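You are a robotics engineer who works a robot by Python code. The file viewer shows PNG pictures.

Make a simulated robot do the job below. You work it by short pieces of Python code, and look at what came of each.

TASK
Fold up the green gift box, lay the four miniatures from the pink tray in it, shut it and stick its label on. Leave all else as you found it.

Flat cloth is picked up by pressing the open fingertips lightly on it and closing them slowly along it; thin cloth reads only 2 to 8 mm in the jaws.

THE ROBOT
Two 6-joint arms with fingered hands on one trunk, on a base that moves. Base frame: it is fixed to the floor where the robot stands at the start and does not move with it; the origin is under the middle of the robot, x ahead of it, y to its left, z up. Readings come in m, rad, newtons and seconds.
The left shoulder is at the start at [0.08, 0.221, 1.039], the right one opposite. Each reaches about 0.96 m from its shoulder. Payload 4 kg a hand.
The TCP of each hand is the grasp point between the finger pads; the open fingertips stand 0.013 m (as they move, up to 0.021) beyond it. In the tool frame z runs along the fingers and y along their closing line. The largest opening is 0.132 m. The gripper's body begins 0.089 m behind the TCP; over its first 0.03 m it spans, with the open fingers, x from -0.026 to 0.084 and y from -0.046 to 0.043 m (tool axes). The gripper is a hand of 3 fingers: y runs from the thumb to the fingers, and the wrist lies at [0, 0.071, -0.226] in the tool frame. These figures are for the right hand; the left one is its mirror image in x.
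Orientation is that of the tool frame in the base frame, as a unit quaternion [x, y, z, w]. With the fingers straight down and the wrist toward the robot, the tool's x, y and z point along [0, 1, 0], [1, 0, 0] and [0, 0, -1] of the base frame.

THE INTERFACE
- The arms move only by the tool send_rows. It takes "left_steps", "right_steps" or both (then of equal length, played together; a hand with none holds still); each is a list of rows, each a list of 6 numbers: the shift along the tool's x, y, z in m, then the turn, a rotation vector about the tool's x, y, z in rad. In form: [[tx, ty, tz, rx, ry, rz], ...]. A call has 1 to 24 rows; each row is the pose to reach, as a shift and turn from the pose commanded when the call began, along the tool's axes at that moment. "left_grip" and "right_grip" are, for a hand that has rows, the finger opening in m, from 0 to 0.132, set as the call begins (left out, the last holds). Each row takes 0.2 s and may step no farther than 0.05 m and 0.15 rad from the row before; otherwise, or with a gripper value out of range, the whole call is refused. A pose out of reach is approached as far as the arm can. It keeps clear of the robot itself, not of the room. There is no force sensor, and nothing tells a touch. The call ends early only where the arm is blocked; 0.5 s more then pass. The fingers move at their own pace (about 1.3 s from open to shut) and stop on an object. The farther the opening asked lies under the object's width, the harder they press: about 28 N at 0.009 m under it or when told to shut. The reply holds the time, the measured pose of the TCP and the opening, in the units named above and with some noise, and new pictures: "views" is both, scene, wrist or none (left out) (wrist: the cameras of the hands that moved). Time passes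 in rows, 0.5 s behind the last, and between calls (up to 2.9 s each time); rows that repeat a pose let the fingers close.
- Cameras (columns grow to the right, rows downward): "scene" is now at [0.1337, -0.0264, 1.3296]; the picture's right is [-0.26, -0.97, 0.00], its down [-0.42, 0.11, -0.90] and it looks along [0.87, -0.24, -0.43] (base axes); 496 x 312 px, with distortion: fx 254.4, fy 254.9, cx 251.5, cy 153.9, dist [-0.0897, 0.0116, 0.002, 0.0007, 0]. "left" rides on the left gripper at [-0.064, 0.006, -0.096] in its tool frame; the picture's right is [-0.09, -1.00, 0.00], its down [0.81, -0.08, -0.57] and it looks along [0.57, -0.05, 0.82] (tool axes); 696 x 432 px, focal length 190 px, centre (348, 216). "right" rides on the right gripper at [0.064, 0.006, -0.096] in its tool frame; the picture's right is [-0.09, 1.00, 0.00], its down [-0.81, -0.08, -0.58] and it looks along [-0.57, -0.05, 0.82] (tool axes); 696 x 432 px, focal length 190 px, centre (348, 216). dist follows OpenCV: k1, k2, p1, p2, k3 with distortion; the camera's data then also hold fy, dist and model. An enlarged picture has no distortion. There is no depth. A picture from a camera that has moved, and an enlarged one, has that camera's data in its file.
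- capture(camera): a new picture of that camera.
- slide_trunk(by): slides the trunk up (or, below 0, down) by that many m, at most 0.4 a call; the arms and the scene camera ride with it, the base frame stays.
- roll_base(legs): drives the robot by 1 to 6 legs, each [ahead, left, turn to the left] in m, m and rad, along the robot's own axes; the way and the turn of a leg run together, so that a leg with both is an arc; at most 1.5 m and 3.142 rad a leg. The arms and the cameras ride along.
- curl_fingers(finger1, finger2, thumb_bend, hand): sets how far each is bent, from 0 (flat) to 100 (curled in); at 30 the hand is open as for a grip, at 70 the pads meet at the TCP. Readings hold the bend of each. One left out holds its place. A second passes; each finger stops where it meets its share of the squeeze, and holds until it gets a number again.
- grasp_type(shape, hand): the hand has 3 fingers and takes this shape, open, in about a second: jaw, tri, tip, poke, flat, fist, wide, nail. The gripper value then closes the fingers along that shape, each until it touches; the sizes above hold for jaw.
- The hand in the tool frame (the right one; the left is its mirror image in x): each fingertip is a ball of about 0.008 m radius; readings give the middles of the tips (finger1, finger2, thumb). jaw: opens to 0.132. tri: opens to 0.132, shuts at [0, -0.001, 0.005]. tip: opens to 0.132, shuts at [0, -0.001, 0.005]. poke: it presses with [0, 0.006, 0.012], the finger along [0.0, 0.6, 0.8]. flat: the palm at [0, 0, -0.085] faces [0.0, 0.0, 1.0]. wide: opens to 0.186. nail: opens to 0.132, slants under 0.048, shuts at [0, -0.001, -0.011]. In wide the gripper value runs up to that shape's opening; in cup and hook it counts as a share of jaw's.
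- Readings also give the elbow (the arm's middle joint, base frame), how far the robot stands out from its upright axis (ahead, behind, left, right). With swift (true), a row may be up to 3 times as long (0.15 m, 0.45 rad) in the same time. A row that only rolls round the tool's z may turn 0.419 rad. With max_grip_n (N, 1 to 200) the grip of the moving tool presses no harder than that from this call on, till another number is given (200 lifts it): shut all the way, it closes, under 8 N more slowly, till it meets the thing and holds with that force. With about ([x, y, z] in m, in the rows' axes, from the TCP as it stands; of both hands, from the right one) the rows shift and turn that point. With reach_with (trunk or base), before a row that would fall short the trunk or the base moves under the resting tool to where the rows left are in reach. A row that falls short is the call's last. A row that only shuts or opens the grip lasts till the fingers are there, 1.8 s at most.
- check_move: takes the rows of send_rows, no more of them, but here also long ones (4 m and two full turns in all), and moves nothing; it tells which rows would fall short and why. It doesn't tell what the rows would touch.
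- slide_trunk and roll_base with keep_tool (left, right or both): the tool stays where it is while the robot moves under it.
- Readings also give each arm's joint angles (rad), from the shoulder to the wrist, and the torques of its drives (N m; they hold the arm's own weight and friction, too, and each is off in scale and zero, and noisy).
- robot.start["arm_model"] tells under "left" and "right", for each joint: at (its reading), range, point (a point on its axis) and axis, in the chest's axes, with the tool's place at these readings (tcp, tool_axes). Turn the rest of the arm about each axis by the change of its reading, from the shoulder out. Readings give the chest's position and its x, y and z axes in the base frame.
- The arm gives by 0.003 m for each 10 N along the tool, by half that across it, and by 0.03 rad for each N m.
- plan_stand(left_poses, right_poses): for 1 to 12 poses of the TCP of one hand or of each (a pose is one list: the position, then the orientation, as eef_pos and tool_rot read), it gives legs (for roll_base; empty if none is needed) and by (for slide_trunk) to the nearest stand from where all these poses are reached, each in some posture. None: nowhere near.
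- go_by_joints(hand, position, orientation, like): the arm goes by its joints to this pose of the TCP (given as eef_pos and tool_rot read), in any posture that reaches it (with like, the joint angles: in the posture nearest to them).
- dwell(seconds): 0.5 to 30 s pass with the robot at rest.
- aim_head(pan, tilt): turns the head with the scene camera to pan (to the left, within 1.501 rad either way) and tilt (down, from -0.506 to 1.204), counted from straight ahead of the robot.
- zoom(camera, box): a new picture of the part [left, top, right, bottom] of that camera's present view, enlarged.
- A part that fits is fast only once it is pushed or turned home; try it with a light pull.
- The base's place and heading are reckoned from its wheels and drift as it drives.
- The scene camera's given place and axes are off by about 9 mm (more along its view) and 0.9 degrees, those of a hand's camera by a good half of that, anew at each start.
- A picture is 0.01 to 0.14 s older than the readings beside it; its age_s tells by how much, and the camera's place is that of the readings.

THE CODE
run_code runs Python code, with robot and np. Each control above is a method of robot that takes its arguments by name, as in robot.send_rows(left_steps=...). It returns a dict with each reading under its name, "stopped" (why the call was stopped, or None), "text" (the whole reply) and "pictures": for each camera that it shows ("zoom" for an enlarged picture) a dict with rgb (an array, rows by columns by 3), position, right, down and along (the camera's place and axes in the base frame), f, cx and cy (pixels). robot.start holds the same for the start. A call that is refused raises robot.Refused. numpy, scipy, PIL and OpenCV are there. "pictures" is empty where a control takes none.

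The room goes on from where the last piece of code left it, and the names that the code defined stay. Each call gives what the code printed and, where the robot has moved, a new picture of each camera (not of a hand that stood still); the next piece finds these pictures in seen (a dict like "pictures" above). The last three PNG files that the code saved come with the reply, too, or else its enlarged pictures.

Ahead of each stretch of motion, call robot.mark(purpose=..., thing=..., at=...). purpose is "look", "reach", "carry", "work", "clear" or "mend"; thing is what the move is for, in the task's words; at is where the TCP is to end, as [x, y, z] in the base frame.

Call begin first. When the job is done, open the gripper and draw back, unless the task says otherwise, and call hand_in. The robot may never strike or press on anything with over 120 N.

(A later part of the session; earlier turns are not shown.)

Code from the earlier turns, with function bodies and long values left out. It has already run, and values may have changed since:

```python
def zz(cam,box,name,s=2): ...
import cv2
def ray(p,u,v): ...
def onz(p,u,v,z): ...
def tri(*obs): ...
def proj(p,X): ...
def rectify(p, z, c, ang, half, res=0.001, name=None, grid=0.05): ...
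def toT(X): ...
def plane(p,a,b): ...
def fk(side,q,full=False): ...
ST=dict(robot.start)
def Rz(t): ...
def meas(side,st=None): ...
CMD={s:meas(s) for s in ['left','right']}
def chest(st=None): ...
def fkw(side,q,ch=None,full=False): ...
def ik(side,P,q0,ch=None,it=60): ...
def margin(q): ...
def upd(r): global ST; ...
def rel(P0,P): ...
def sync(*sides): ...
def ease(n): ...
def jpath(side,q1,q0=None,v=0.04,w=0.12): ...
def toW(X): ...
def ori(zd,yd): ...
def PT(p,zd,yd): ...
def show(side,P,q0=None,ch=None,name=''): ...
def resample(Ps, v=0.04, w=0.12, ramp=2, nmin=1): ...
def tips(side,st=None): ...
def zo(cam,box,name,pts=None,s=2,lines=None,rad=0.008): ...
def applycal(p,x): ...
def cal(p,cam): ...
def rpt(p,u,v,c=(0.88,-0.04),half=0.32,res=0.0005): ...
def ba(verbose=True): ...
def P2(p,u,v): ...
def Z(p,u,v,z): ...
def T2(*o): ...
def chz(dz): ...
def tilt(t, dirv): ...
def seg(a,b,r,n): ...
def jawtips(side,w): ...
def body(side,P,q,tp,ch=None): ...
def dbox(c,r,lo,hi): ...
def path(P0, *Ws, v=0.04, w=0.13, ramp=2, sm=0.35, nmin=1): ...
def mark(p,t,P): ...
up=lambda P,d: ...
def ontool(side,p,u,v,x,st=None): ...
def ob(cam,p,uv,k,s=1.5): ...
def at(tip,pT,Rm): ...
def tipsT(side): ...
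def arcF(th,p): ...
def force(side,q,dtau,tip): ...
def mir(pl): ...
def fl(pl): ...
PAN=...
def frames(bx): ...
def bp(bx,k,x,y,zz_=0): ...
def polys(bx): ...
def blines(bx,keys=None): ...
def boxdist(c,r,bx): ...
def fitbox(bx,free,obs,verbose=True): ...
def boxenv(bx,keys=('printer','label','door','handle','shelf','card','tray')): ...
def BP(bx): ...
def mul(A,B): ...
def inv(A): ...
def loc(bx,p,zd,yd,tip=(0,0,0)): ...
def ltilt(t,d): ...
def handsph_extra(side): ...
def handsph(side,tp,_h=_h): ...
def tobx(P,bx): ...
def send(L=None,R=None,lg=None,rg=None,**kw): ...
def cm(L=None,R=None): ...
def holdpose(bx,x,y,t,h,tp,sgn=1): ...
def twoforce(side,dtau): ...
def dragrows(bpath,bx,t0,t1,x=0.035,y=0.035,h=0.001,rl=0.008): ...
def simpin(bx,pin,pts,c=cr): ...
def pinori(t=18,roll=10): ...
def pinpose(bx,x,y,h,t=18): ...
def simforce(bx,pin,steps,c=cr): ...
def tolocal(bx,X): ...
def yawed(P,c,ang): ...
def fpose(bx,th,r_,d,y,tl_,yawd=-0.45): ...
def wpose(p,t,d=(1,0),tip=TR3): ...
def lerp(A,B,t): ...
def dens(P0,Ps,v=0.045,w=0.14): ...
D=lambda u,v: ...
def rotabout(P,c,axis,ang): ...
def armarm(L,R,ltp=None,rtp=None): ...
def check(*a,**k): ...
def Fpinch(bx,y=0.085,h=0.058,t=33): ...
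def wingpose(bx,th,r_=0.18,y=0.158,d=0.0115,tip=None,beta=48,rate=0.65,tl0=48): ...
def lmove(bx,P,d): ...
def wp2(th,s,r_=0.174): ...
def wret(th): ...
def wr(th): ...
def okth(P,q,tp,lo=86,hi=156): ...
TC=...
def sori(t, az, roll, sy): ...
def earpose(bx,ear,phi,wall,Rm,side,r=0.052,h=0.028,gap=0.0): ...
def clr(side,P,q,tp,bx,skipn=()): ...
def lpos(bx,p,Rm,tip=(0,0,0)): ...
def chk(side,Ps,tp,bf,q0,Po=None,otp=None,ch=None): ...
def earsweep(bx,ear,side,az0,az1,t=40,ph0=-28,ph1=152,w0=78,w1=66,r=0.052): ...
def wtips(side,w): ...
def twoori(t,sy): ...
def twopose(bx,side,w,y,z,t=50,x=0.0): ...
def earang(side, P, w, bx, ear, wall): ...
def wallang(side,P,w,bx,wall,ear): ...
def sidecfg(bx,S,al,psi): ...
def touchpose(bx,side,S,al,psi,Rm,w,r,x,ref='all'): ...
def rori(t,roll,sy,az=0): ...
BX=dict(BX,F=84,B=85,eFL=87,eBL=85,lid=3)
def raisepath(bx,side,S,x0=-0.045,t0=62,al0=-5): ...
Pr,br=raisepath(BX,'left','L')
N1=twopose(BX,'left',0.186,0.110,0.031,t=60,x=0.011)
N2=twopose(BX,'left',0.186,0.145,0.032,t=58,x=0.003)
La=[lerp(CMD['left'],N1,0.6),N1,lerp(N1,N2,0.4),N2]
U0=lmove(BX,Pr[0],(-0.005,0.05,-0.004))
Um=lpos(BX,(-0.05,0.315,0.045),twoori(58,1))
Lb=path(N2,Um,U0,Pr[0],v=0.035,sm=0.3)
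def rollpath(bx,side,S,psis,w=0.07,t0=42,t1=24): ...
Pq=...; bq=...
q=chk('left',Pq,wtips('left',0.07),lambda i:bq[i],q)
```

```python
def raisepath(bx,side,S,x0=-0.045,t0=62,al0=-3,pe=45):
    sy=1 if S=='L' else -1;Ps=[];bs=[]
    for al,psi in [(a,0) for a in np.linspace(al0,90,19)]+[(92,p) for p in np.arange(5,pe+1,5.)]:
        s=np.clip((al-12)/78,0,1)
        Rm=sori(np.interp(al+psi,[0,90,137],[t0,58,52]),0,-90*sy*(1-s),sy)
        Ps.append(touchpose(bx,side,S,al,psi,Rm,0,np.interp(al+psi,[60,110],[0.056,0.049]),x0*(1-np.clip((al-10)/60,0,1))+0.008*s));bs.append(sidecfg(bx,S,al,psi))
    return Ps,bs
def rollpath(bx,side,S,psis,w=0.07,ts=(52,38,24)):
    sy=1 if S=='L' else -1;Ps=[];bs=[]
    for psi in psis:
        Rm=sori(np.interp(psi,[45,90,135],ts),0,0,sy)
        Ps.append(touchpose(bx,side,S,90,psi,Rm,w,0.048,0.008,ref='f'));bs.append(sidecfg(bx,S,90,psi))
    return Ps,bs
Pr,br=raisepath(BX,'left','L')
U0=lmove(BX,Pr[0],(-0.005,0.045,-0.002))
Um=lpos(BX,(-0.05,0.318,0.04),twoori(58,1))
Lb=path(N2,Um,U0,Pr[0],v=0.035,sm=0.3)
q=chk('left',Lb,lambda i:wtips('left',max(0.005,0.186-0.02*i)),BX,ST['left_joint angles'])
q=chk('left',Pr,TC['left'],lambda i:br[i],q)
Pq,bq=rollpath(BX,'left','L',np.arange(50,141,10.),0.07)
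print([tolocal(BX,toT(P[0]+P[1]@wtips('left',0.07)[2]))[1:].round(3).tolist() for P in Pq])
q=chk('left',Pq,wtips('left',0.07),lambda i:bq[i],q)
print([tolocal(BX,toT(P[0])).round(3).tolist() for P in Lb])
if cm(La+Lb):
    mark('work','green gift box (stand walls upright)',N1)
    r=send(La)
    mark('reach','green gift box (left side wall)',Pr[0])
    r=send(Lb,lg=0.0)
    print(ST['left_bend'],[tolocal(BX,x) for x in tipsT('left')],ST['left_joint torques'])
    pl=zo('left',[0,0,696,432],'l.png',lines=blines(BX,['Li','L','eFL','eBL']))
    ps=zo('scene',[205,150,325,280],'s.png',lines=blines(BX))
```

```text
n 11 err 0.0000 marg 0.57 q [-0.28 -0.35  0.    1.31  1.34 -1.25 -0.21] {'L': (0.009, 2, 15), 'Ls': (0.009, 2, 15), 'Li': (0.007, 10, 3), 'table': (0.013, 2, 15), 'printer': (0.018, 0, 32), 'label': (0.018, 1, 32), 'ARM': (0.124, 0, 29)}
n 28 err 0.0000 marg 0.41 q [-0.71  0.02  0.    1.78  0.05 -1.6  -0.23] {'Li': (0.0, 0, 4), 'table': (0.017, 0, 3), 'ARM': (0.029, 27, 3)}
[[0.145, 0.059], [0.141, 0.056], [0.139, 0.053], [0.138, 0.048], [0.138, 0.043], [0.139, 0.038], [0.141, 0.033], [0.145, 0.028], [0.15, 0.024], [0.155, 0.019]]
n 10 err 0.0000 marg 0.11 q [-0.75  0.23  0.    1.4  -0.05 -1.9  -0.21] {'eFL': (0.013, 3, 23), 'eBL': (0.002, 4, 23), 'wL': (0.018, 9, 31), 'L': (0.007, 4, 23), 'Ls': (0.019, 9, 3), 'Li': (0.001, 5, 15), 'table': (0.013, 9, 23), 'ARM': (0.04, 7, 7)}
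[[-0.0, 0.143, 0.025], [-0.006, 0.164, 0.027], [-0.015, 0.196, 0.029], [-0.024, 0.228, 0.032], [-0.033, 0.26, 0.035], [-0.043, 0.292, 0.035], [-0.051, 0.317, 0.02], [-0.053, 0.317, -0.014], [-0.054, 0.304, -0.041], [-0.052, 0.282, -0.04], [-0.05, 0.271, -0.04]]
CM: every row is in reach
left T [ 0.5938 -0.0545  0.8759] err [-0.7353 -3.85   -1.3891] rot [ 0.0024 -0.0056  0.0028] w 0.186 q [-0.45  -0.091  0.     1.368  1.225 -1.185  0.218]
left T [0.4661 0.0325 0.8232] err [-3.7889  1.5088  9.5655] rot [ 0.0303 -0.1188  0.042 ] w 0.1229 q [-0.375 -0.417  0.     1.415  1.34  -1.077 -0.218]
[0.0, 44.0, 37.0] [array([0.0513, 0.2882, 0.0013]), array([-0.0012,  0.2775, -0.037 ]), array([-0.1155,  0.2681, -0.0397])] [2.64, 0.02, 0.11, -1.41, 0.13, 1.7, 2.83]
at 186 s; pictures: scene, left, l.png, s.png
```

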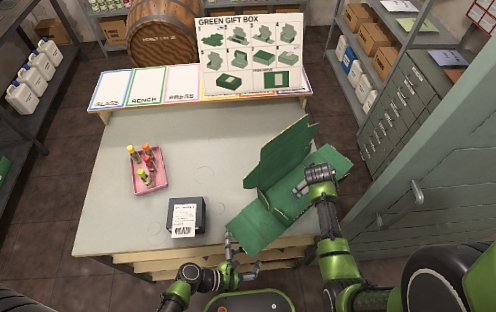

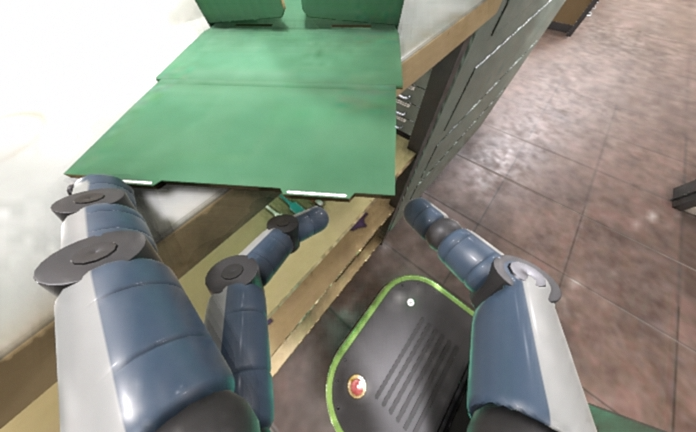

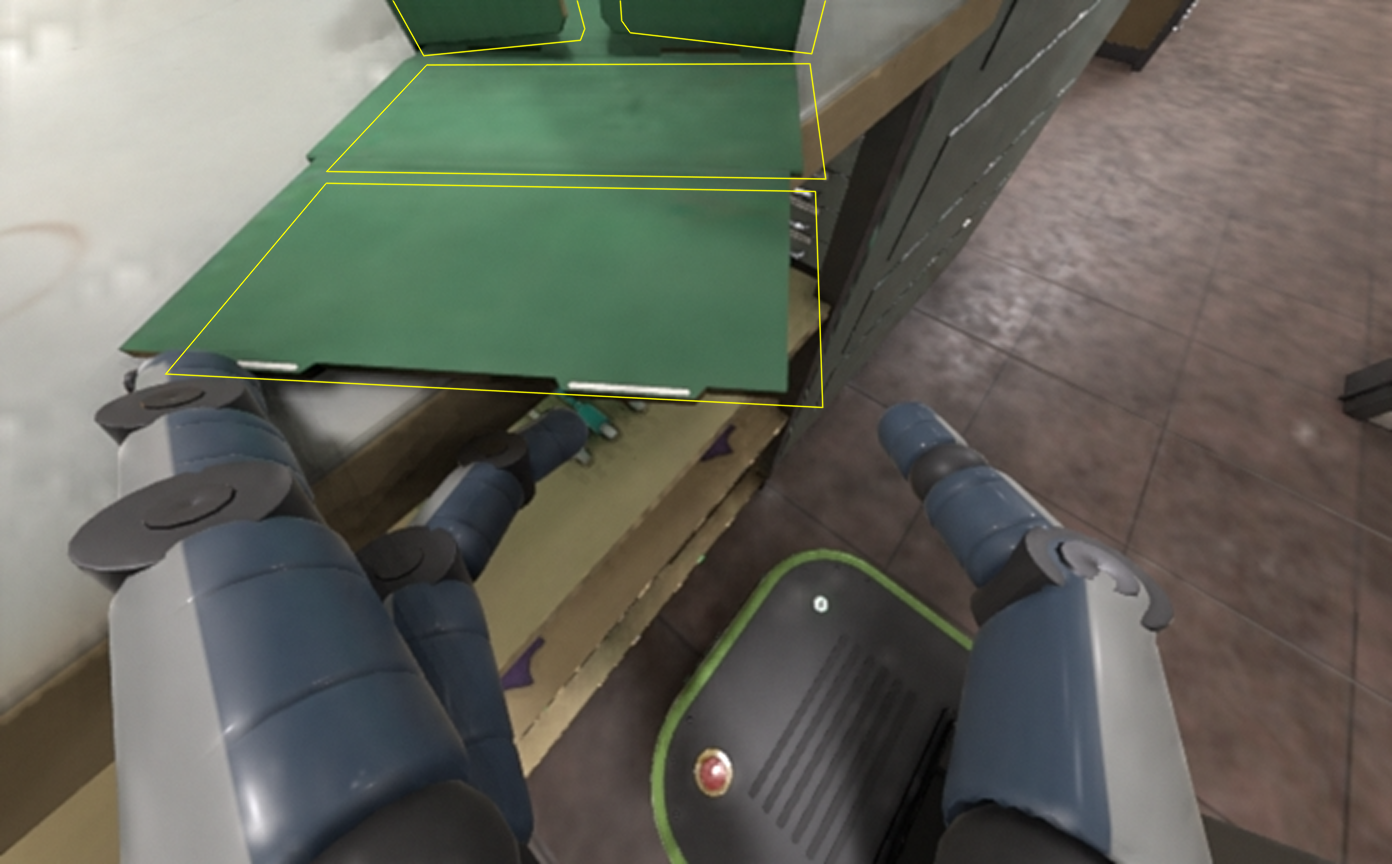

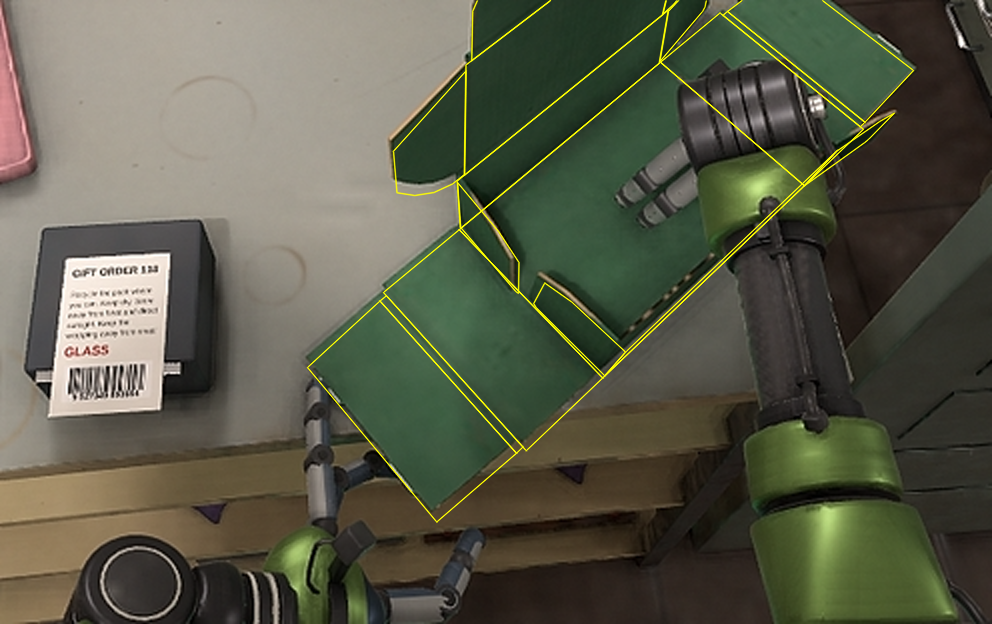

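```python
print([tolocal(BX,toT(P[0])).round(3).tolist() for P in Pr[:5]])
mark('mend','green gift box (left side wall)',Pr[2])
r=send([lerp(Pr[0],Pr[2],0.6),Pr[2],Pr[2],Pr[2]])
print(ST['left_bend'],[tolocal(BX,x) for x in tipsT('left')],ST['left_joint torques'])
pl=zo('left',[0,0,696,432],'l.png',lines=blines(dict(BX,L=7),['Li','L','eFL','eBL']))
ps=zo('scene',[205,150,325,280],'s.png',lines=blines(dict(BX,L=7)))
```

```text
[[-0.05, 0.271, -0.04], [-0.05, 0.274, -0.023], [-0.051, 0.274, -0.008], [-0.049, 0.274, 0.006], [-0.044, 0.272, 0.019]]
left T [0.4652 0.034  0.8453] err [-2.5069  0.5984  0.2813] rot [ 0.0011 -0.0098  0.0323] w 0.0439 q [-0.309 -0.433  0.     1.489  1.326 -1.215 -0.103]
[0.0, 72.0, 74.0] [array([0.0509, 0.2861, 0.0103]), array([-0.0496,  0.2785, -0.0204]), array([-0.055 ,  0.2764, -0.0088])] [-2.22, 3.57, 0.08, 8.23, 0.96, -1.56, -0.93]
at 190 s; pictures: scene, left, l.png, s.png
```

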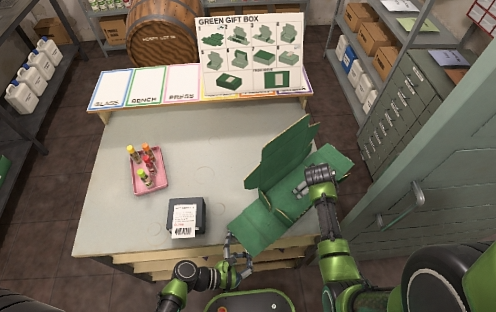

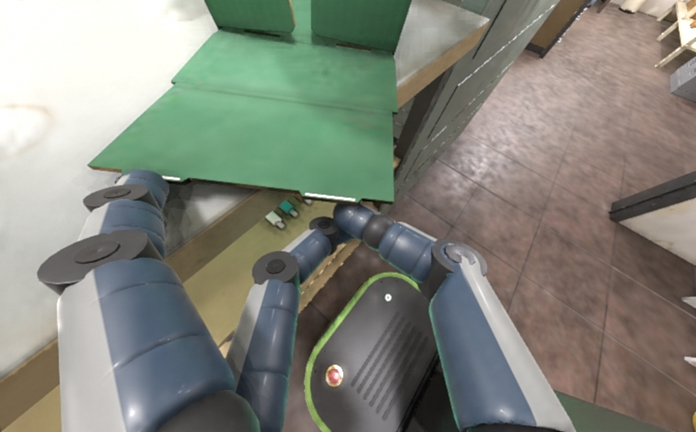

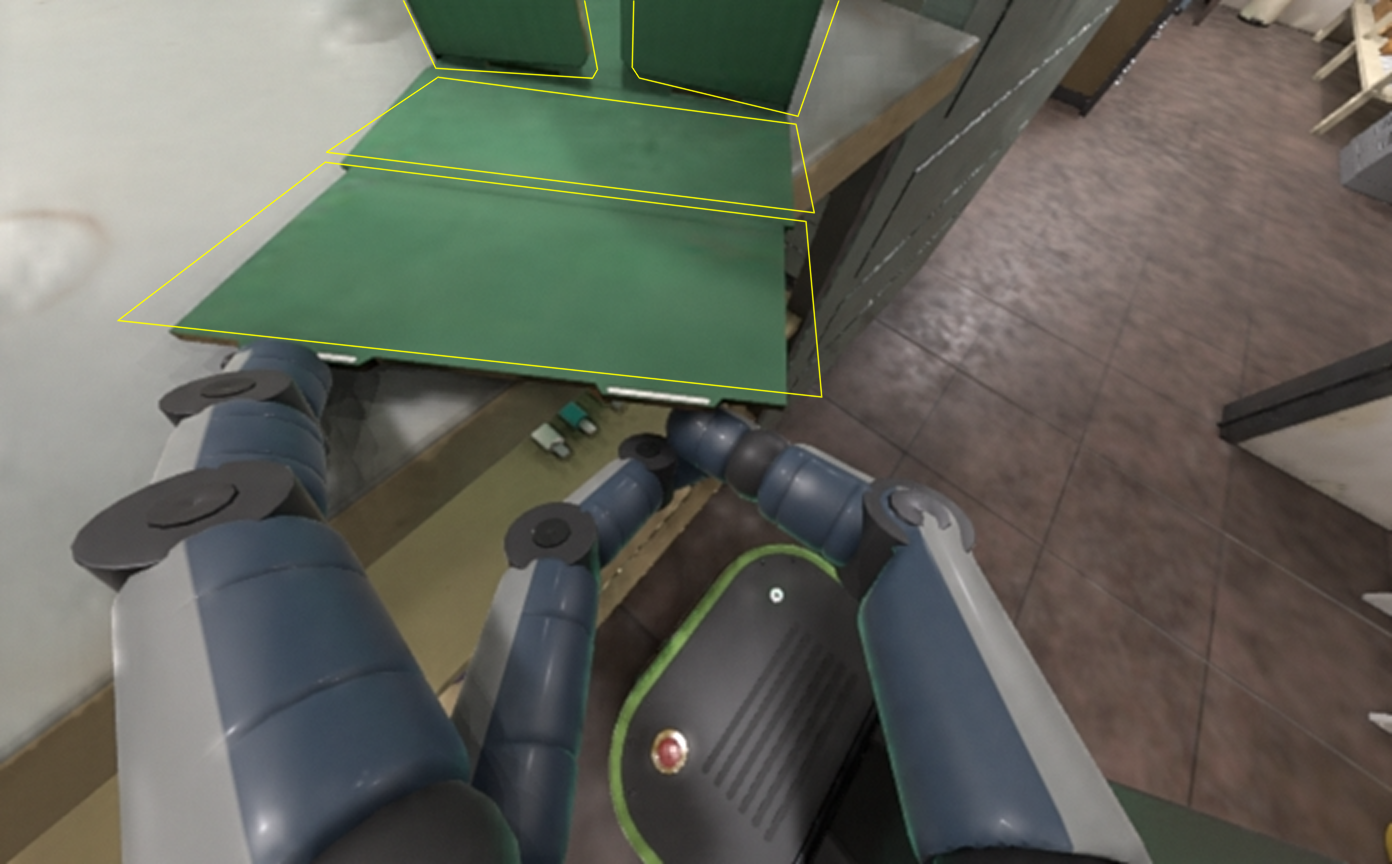

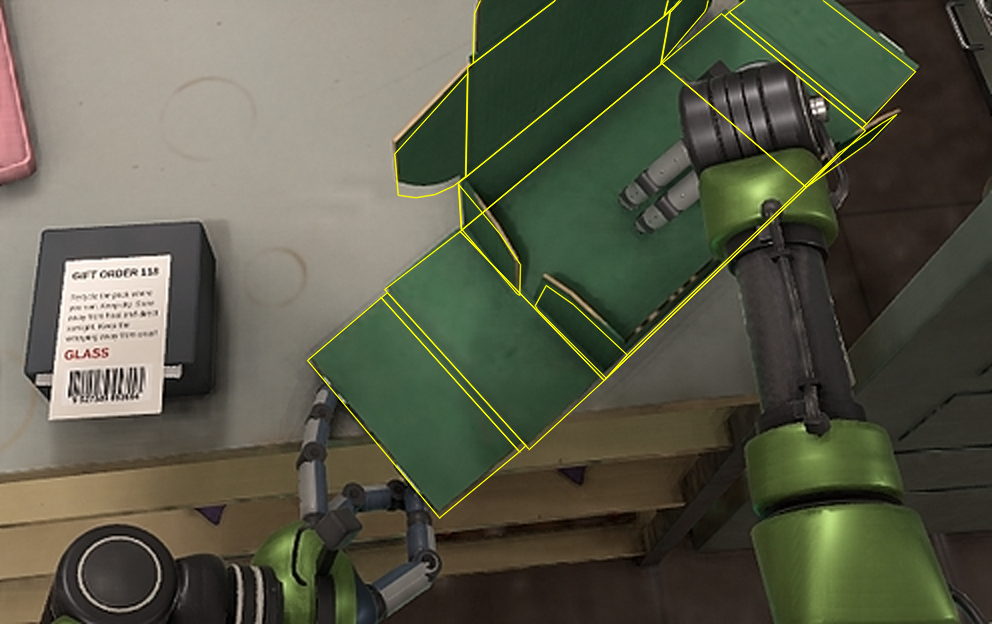

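```python
F1=lmove(BX,Pr[2],(-0.016,0.032,0.001))
r=send([lerp(Pr[2],F1,0.5),F1,F1,F1,F1,F1])
print(ST['left_bend'],[tolocal(BX,x) for x in tipsT('left')],ST['left_joint torques'])
pl=zo('left',[0,0,696,432],'l.png',lines=blines(dict(BX,L=0),['Li','L','eFL','eBL']))
```

```text
left T [0.4361 0.0454 0.8461] err [ 0.0818 -4.5927  0.0813] rot [ 0.0031 -0.0074 -0.0009] w 0.0171 q [-0.26  -0.494  0.     1.529  1.299 -1.278 -0.141]
[41.0, 73.0, 73.0] [array([-0.0131,  0.2922,  0.0012]), array([-0.0677,  0.304 , -0.0194]), array([-0.0663,  0.3025, -0.0073])] [-0.17, -1.26, 0.05, 6.18, 0.82, -0.3, -0.23]
at 195 s; pictures: scene, left, l.png
```

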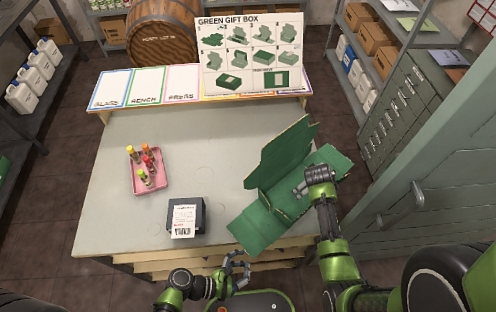

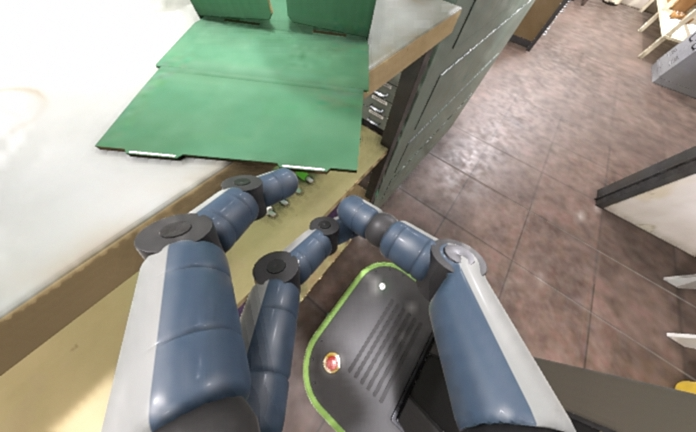

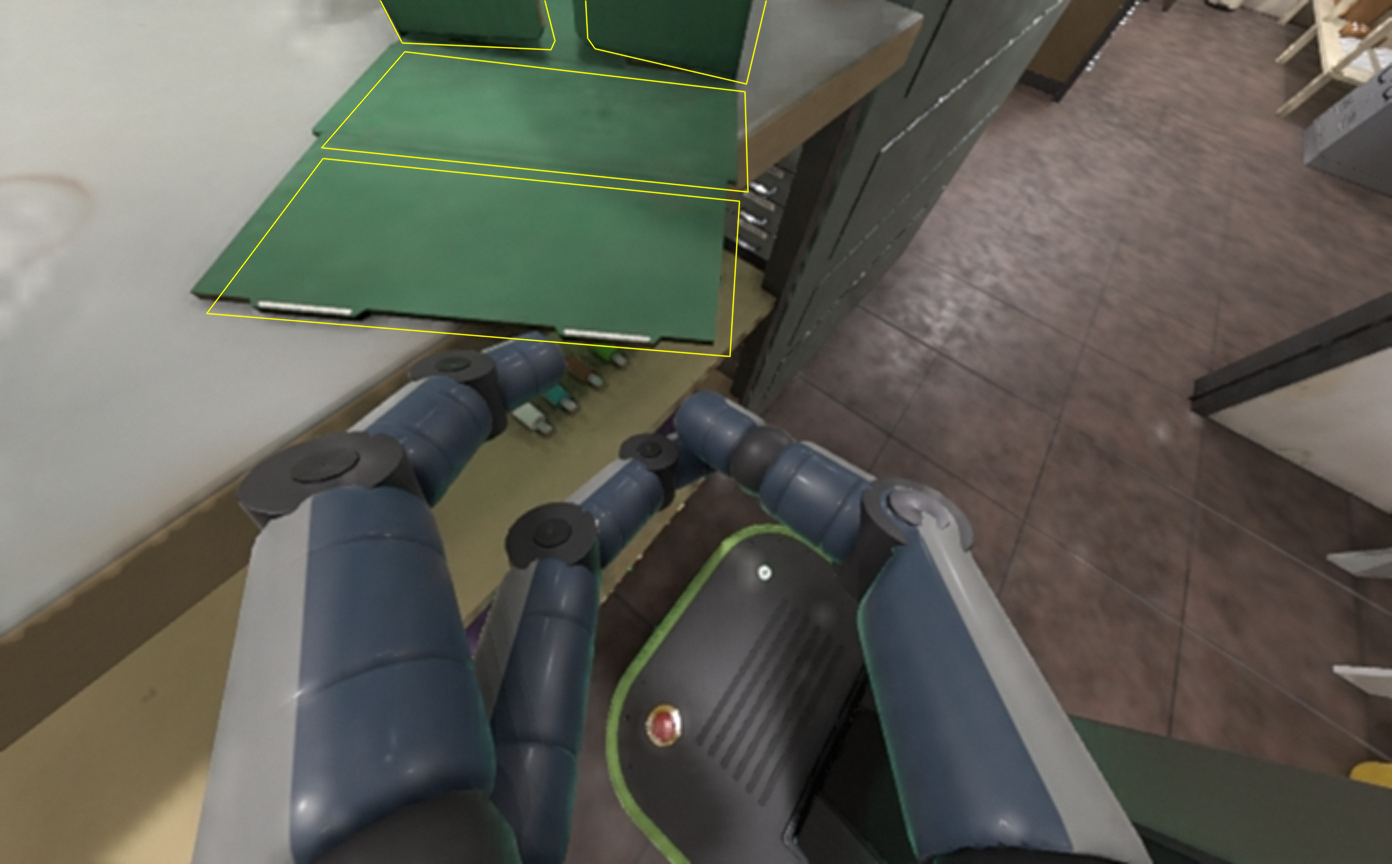

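```python
ps=zo('scene',[205,115,365,280],'s.png')
obs=[(pl,(191,292),'Li',(0.0735,0.283)),(pl,(714,341),'Li',(-0.0735,0.283)),(pl,(312,131),'L',(0.0805,0.2015)),(pl,(736,183),'L',(-0.0805,0.2015))]
Bt=fitbox(BX,['a','b','yaw'],obs)
p=zo('scene',[205,115,365,280],'s.png',lines=blines(Bt))
print(ST['right_joint torques'],[tolocal(BX,x) for x in tipsT('right')])
```

```text
{'a': 0.6752, 'b': -0.1625, 'yaw': 0.6096, 'z': 0.8534, 'F': 84, 'eFL': 87, 'eFR': -6.8247, 'B': 85, 'lid': 3, 'wL': 2.143, 'eBL': 85, 'roll': 0, 'pitch': 0, 'tuck': 0, 'eBR': -8.838} res mm [ 1.5  0.2 -2.6  0.1  0.9  2.5 -1.8 -0.1]
[-0.06, -1.72, 0.27, -3.18, 0.33, -1.83, -0.3] [array([-0.0159,  0.0077,  0.0077]), array([0.0084, 0.0026, 0.0114]), array([-0.003 , -0.116 ,  0.0087])]
at 195 s; pictures: s.png
```

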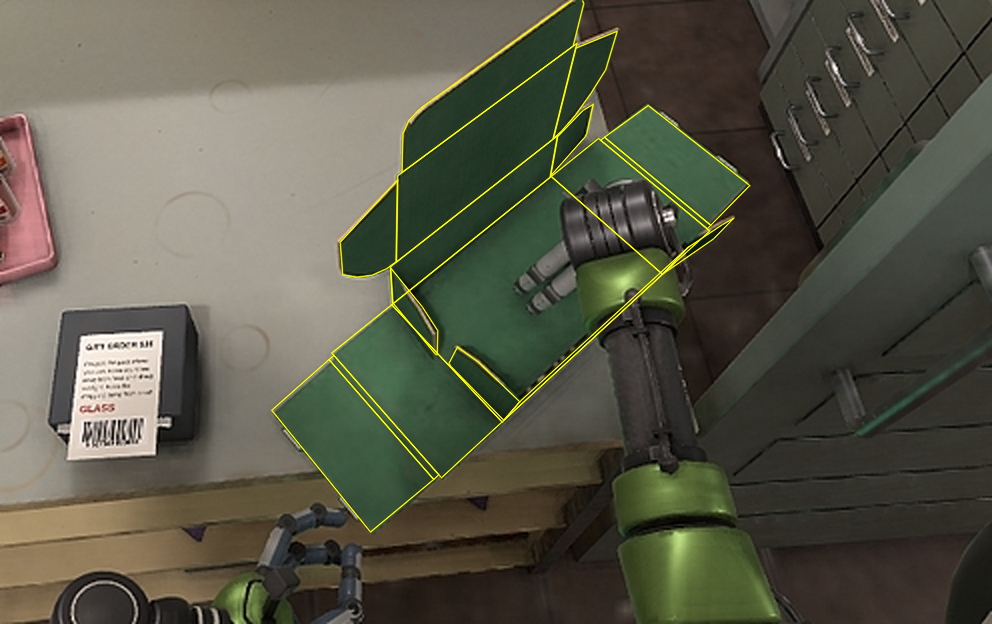

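```python
BX=Bt
Pr,br=raisepath(BX,'left','L',x0=-0.05,al0=-1.5)
U0=lmove(BX,Pr[0],(-0.006,0.036,-0.002))
La=path(CMD['left'],U0,Pr[0],v=0.016,sm=0.3)
q=chk('left',La,TC['left'],BX,ST['left_joint angles'])
q=chk('left',Pr,TC['left'],lambda i:br[i],q)
Lb=resample(Pr,v=0.022,w=0.11);print(len(La),len(Lb))
mark('reach','green gift box (left side wall)',Pr[0])
r=send(La,lg=0.005)
print(ST['left_bend'],[tolocal(BX,x) for x in tipsT('left')],ST['left_joint torques'])
if min(ST['left_bend'])>64 and cm(Lb):
    mark('work','green gift box (raise left side wall)',Lb[-1])
    r=send(Lb)
    print(ST['left_bend'],[tolocal(BX,x) for x in tipsT('left')],ST['left_joint torques'])
    pl=zo('left',[0,0,696,432],'l.png',lines=blines(br[-1],['Li','L','eFL','eBL']))
    ps=zo('scene',[215,150,325,260],'s.png',lines=blines(br[-1]))
```

```text
n 7 err 0.0000 marg 0.65 q [-0.27 -0.34  0.    1.33  1.32 -1.27 -0.19] {'Li': (0.004, 6, 4), 'table': (0.012, 6, 3), 'ARM': (0.23, 6, 7)}
n 28 err 0.0000 marg 0.41 q [-0.69  0.04  0.    1.76  0.06 -1.6  -0.26] {'Li': (0.0, 0, 4), 'table': (0.012, 0, 3), 'ARM': (0.027, 27, 3)}
7 21
left T [0.473  0.0259 0.818 ] err [-0.9763 -3.0053 -0.6066] rot [ 0.005  -0.0073 -0.0014] w 0.0054 q [-0.3   -0.347  0.     1.339  1.326 -1.246 -0.185]
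[68.0, 69.0, 68.0] [array([-0.0473,  0.2597, -0.0275]), array([-0.0475,  0.271 , -0.048 ]), array([-0.0684,  0.2669, -0.0373])] [0.28, 0.53, 0.05, 6.05, 0.75, -0.46, -0.2]
CM: every row is in reach
left T [ 0.628  -0.0865  0.9846] err [-0.8763 -4.1819  0.7798] rot [ 0.0053 -0.0079 -0.0053] w 0.0057 q [-0.709  0.04   0.     1.766  0.044 -1.604 -0.25 ]
[68.0, 69.0, 68.0] [array([-0.007 ,  0.0784,  0.1361]), array([0.0164, 0.0788, 0.1362]), array([0.0051, 0.0929, 0.1207])] [-0.75, 10.92, 0.13, 7.51, 0.18, 0.79, -0.02]
at 203 s; pictures: scene, left, l.png, s.png
```

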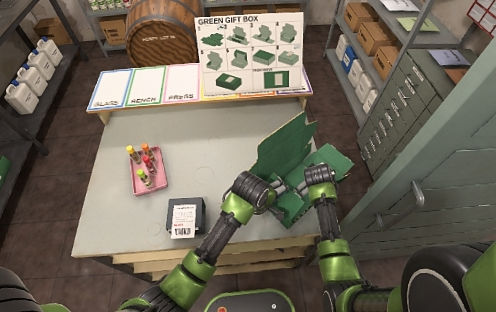

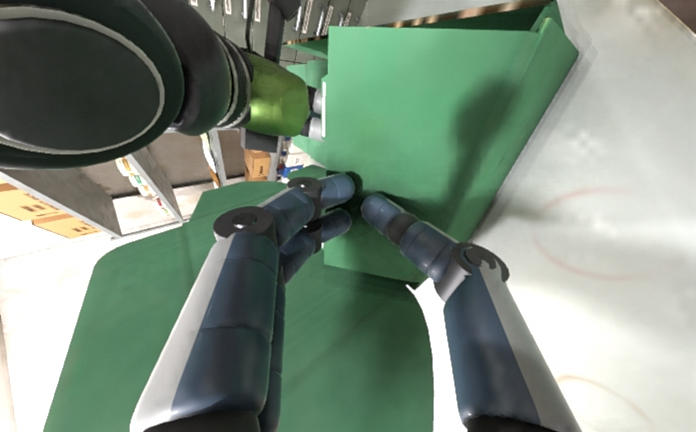

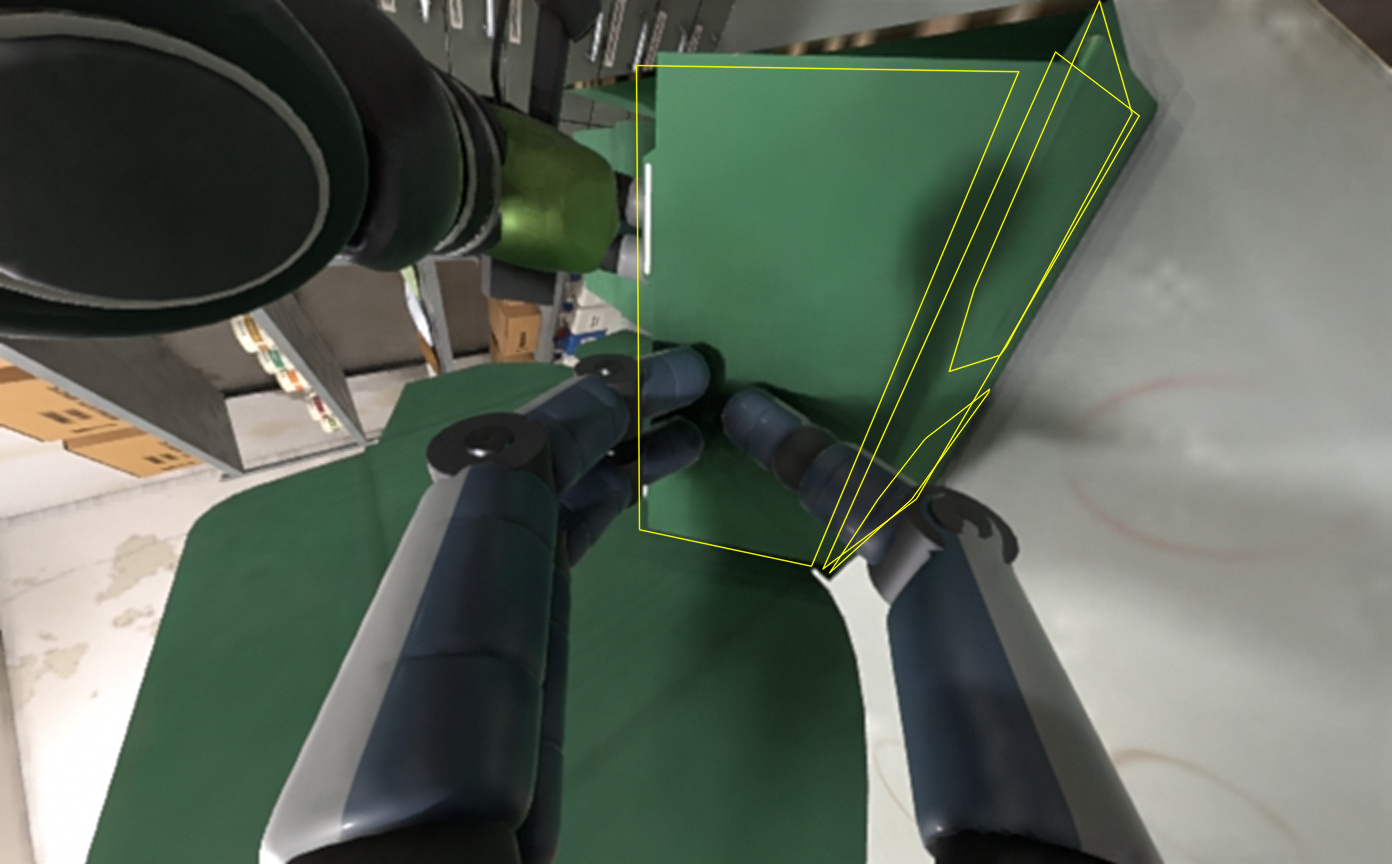

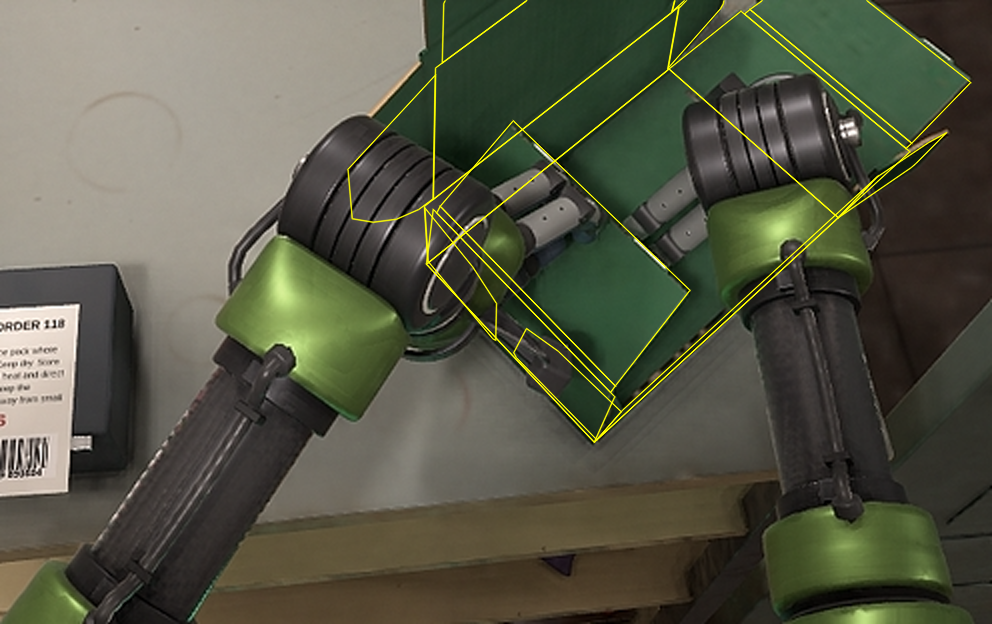

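```python
BX=dict(BX,B=81,F=83)
S0=touchpose(BX,'left','L',92,46,sori(49,0,0,1),0,0.030,0.008)
Pq,bq=rollpath(BX,'left','L',np.array([48,54,62,72,82,92,102,111,119,126,131.]),0.07,ts=(47,37,25))
La=[lerp(CMD['left'],S0,0.55),S0]
Lb=[lerp(S0,Pq[0],0.45),lerp(S0,Pq[0],0.85)]+Pq
print([tolocal(BX,toT(P[0]+P[1]@wtips('left',0.07)[2]))[1:].round(3).tolist() for P in Pq])
print([tolocal(BX,toT(P[0]+P[1]@wtips('left',0.07)[0]))[1:].round(3).tolist() for P in Pq])
q=chk('left',Pq,wtips('left',0.07),lambda i:bq[i],ST['left_joint angles'])
if cm(La+Lb):
    mark('work','green gift box (roll left inner wall in)',Lb[-1])
    r=send(La)
    r=send(Lb,lg=0.07)
    print(ST['left_bend'],[tolocal(BX,x) for x in tipsT('left')],ST['left_joint torques'])
    pl=zo('left',[0,0,696,432],'l.png',lines=blines(bq[-1],['Li','L','eFL','eBL']))
    pr=zo('right',[348,60,696,400],'r.png',lines=blines(bq[-1],['Li','L','base']))
    ps=zo('scene',[215,150,325,260],'s.png',lines=blines(bq[-1]))
```

```text
[[0.151, 0.064], [0.148, 0.063], [0.145, 0.059], [0.141, 0.055], [0.139, 0.049], [0.139, 0.043], [0.14, 0.038], [0.142, 0.033], [0.144, 0.028], [0.148, 0.025], [0.15, 0.023]]
[[0.09, 0.127], [0.086, 0.123], [0.08, 0.118], [0.075, 0.111], [0.071, 0.103], [0.068, 0.094], [0.067, 0.085], [0.067, 0.077], [0.068, 0.07], [0.07, 0.064], [0.072, 0.06]]
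n 11 err 0.0000 marg 0.13 q [-0.74  0.23  0.    1.41 -0.05 -1.88 -0.23] {'eFL': (0.014, 5, 23), 'eBL': (0.003, 5, 23), 'L': (0.008, 5, 23), 'Li': (0.001, 8, 7), 'table': (0.017, 10, 23), 'ARM': (0.036, 9, 7)}
CM: every row is in reach
left T [ 0.6199 -0.0763  0.9725] err [-1.3521 -4.9145  2.2101] rot [-0.0005 -0.0044 -0.0052] w 0.0052 q [-0.709  0.031  0.     1.759  0.037 -1.637 -0.25 ]
left T [ 0.6149 -0.0662  0.9072] err [-0.4253 -3.4354  1.0465] rot [-0.0038 -0.0009 -0.0029] w 0.0696 q [-0.745  0.23   0.     1.414 -0.054 -1.88  -0.229]
[49.0, 49.0, 49.0] [array([-0.0071,  0.0738,  0.068 ]), array([0.0172, 0.0734, 0.0674]), array([0.0063, 0.1513, 0.0303])] [0.67, 11.01, 0.17, 5.59, -0.21, -0.45, -0.03]
at 207 s; pictures: scene, left, l.png, r.png, s.png
```

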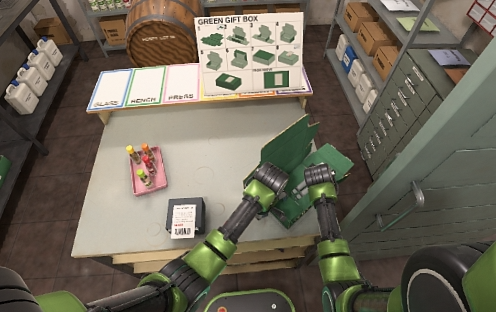

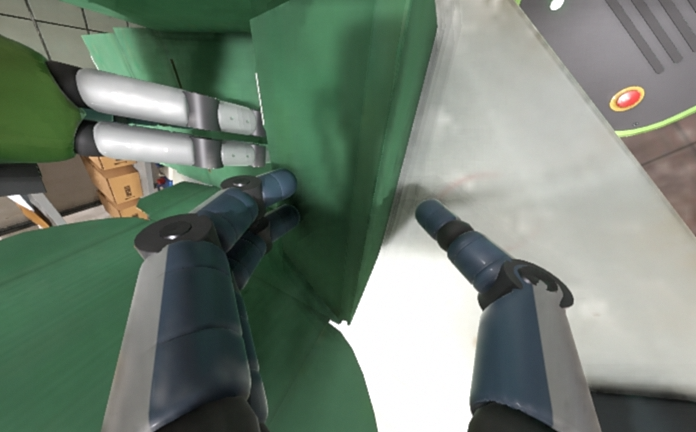

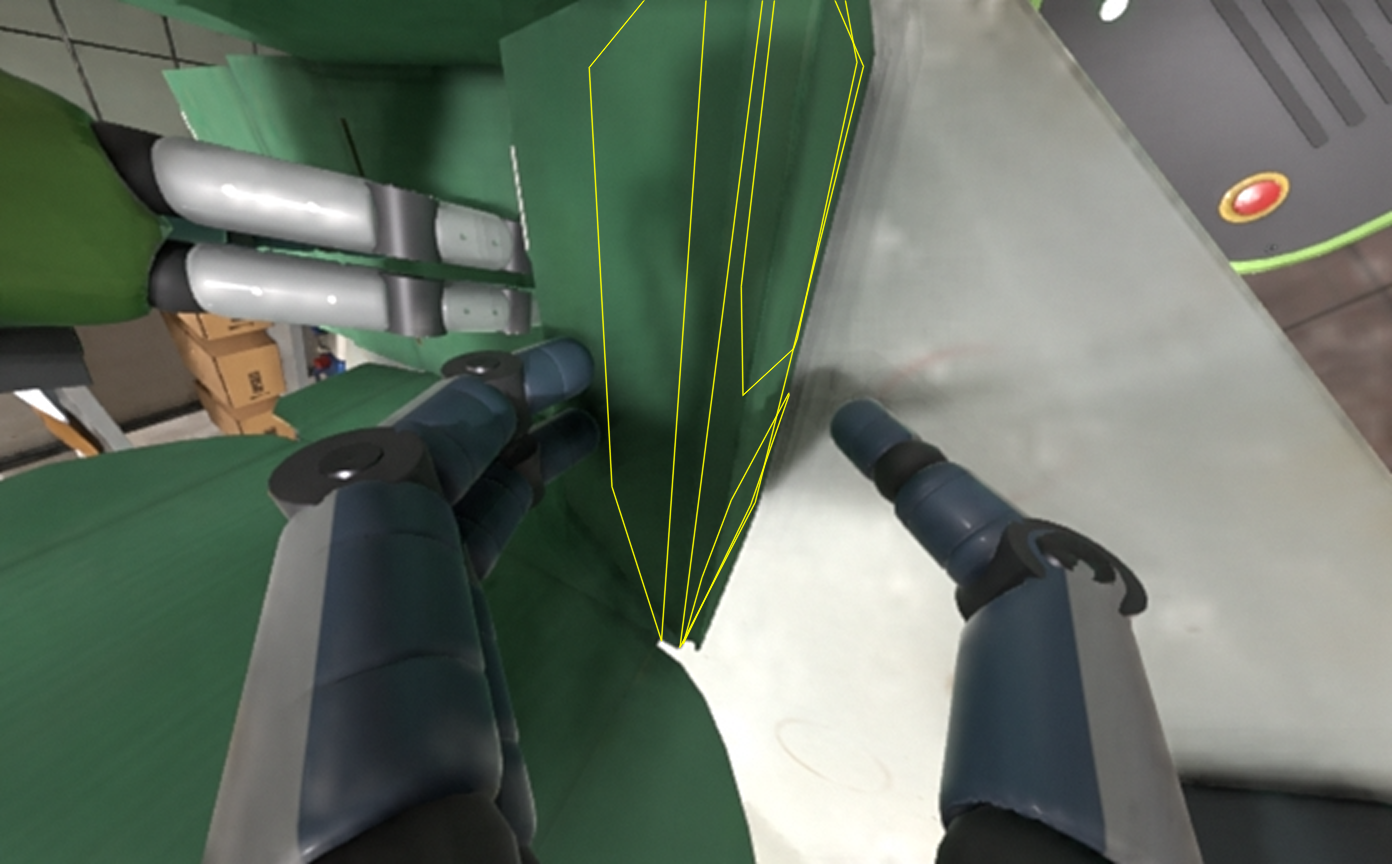

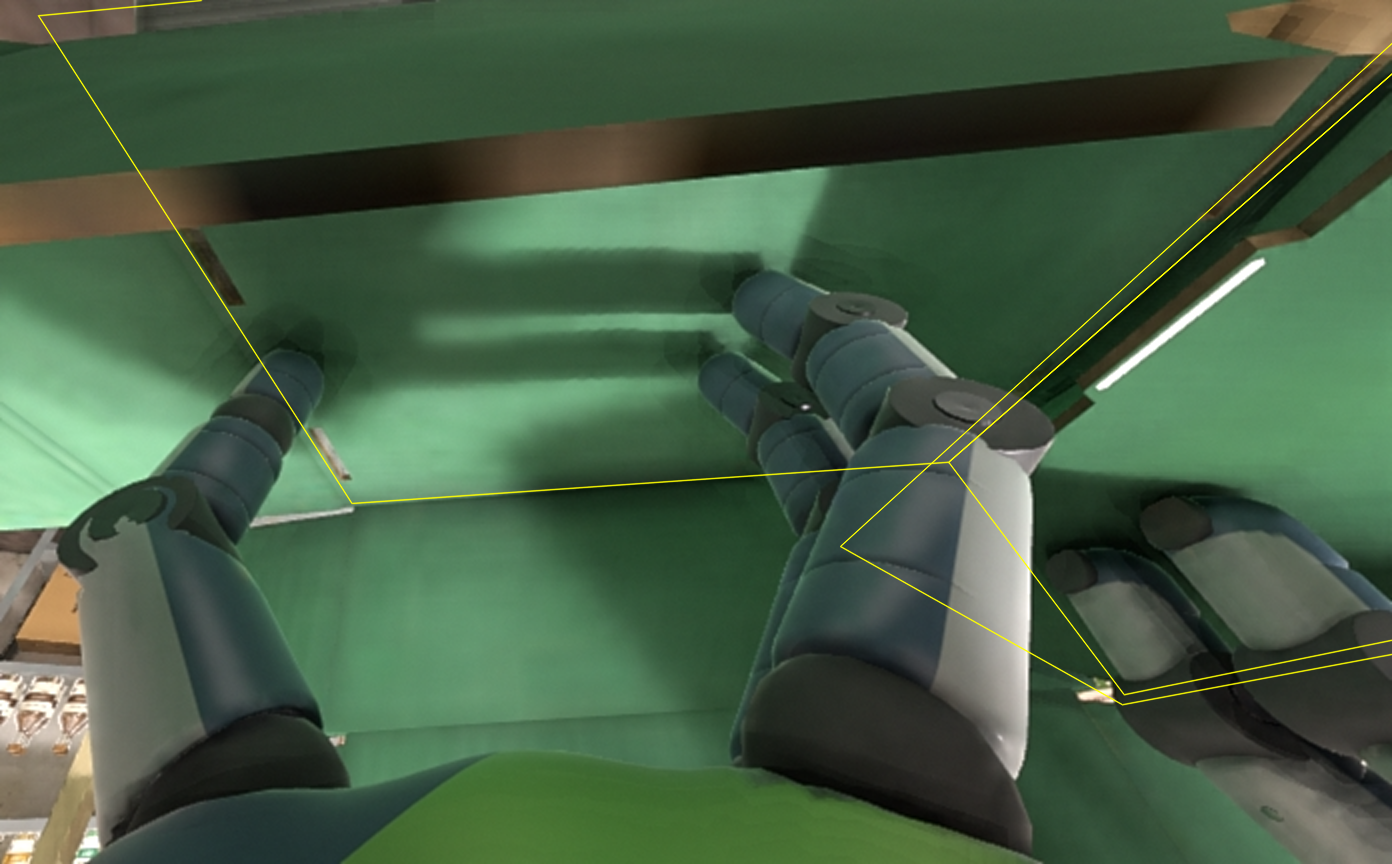

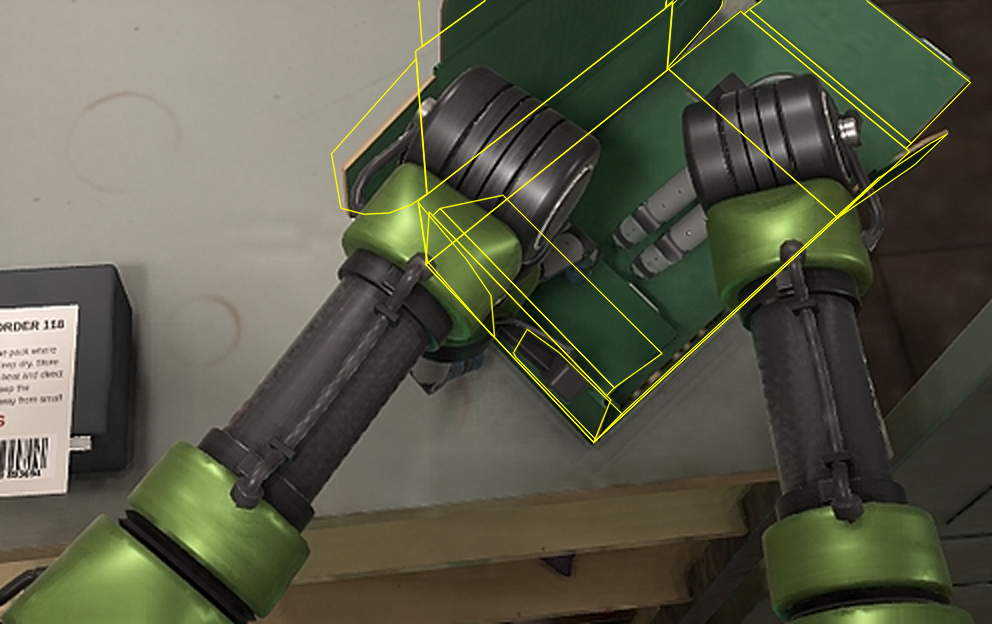

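```python
def wallpinch(bx,S,t,y=0.1175,z=0.040,x=0.004):
    sy=1 if S=='L' else -1;return lpos(bx,(x,sy*y,z),sori(t,0,0,sy),tip=(0,0,0.004))
K0=wallpinch(BX,'L',22,y=0.112,z=0.047,x=0.006);K1=wallpinch(BX,'L',19,y=0.118,z=0.039)
La=path(CMD['left'],K0,K1,nmin=10,v=0.01)
q=chk('left',La,lambda i:wtips('left',max(0.013,0.07-0.007*i)),sidecfg(BX,'L',90,180),ST['left_joint angles'])
if cm(La):
    mark('work','green gift box (press left inner wall home)',K1)
    r=send(La+[K1]*3,lg=0.0,max_grip_n=16)
    print(ST['left_bend'],[tolocal(BX,x) for x in tipsT('left')],ST['left_joint torques'])
    print(r['text'][:300])
    pl=zo('left',[0,0,696,432],'l.png')
    pr=zo('right',[400,100,696,340],'r.png')
    ps=zo('scene',[245,160,325,240],'s.png')
```

```text
n 10 err 0.0000 marg 0.06 q [-0.75  0.3   0.    1.29 -0.08 -1.95 -0.22] {'eFL': (0.006, 9, 23), 'eBL': (-0.001, 9, 23), 'L': (0.001, 9, 23), 'Ls': (0.009, 9, 4), 'Li': (0.001, 9, 15), 'table': (0.017, 0, 23), 'ARM': (0.023, 9, 34)}
CM: every row is in reach
left T [ 0.6088 -0.0669  0.8969] err [-1.3615 -4.5796  0.7211] rot [-0.0002 -0.0045  0.0017] w 0.043 q [-0.766  0.304  0.     1.292 -0.077 -1.951 -0.208]
[51.0, 51.0, 63.0] [array([-0.0118,  0.0781,  0.0517]), array([0.012 , 0.0774, 0.0512]), array([0.0002, 0.1334, 0.0343])] [-0.44, 12.66, 0.21, 6.69, 0.2, -0.57, -0.22]
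time: 209.8
left_eef_pos: [0.5711, -0.2212, 0.8969]
left_tool_rot: [0.971, 0.172, 0.031, 0.163]
left_width: 0.043
left_shape: wide
left_bend: [51.0, 51.0, 63.0]
left_fingertips: [[-0.0121, 0.0388, 0.0047], [0.0117, 0.0393, 0.0055], [-0.0001, -0.0191, 0.0031]]
left_joint angles: [-0.766, 0.304, 0.0,
at 210 s; pictures: scene, left, l.png, r.png, s.png
```

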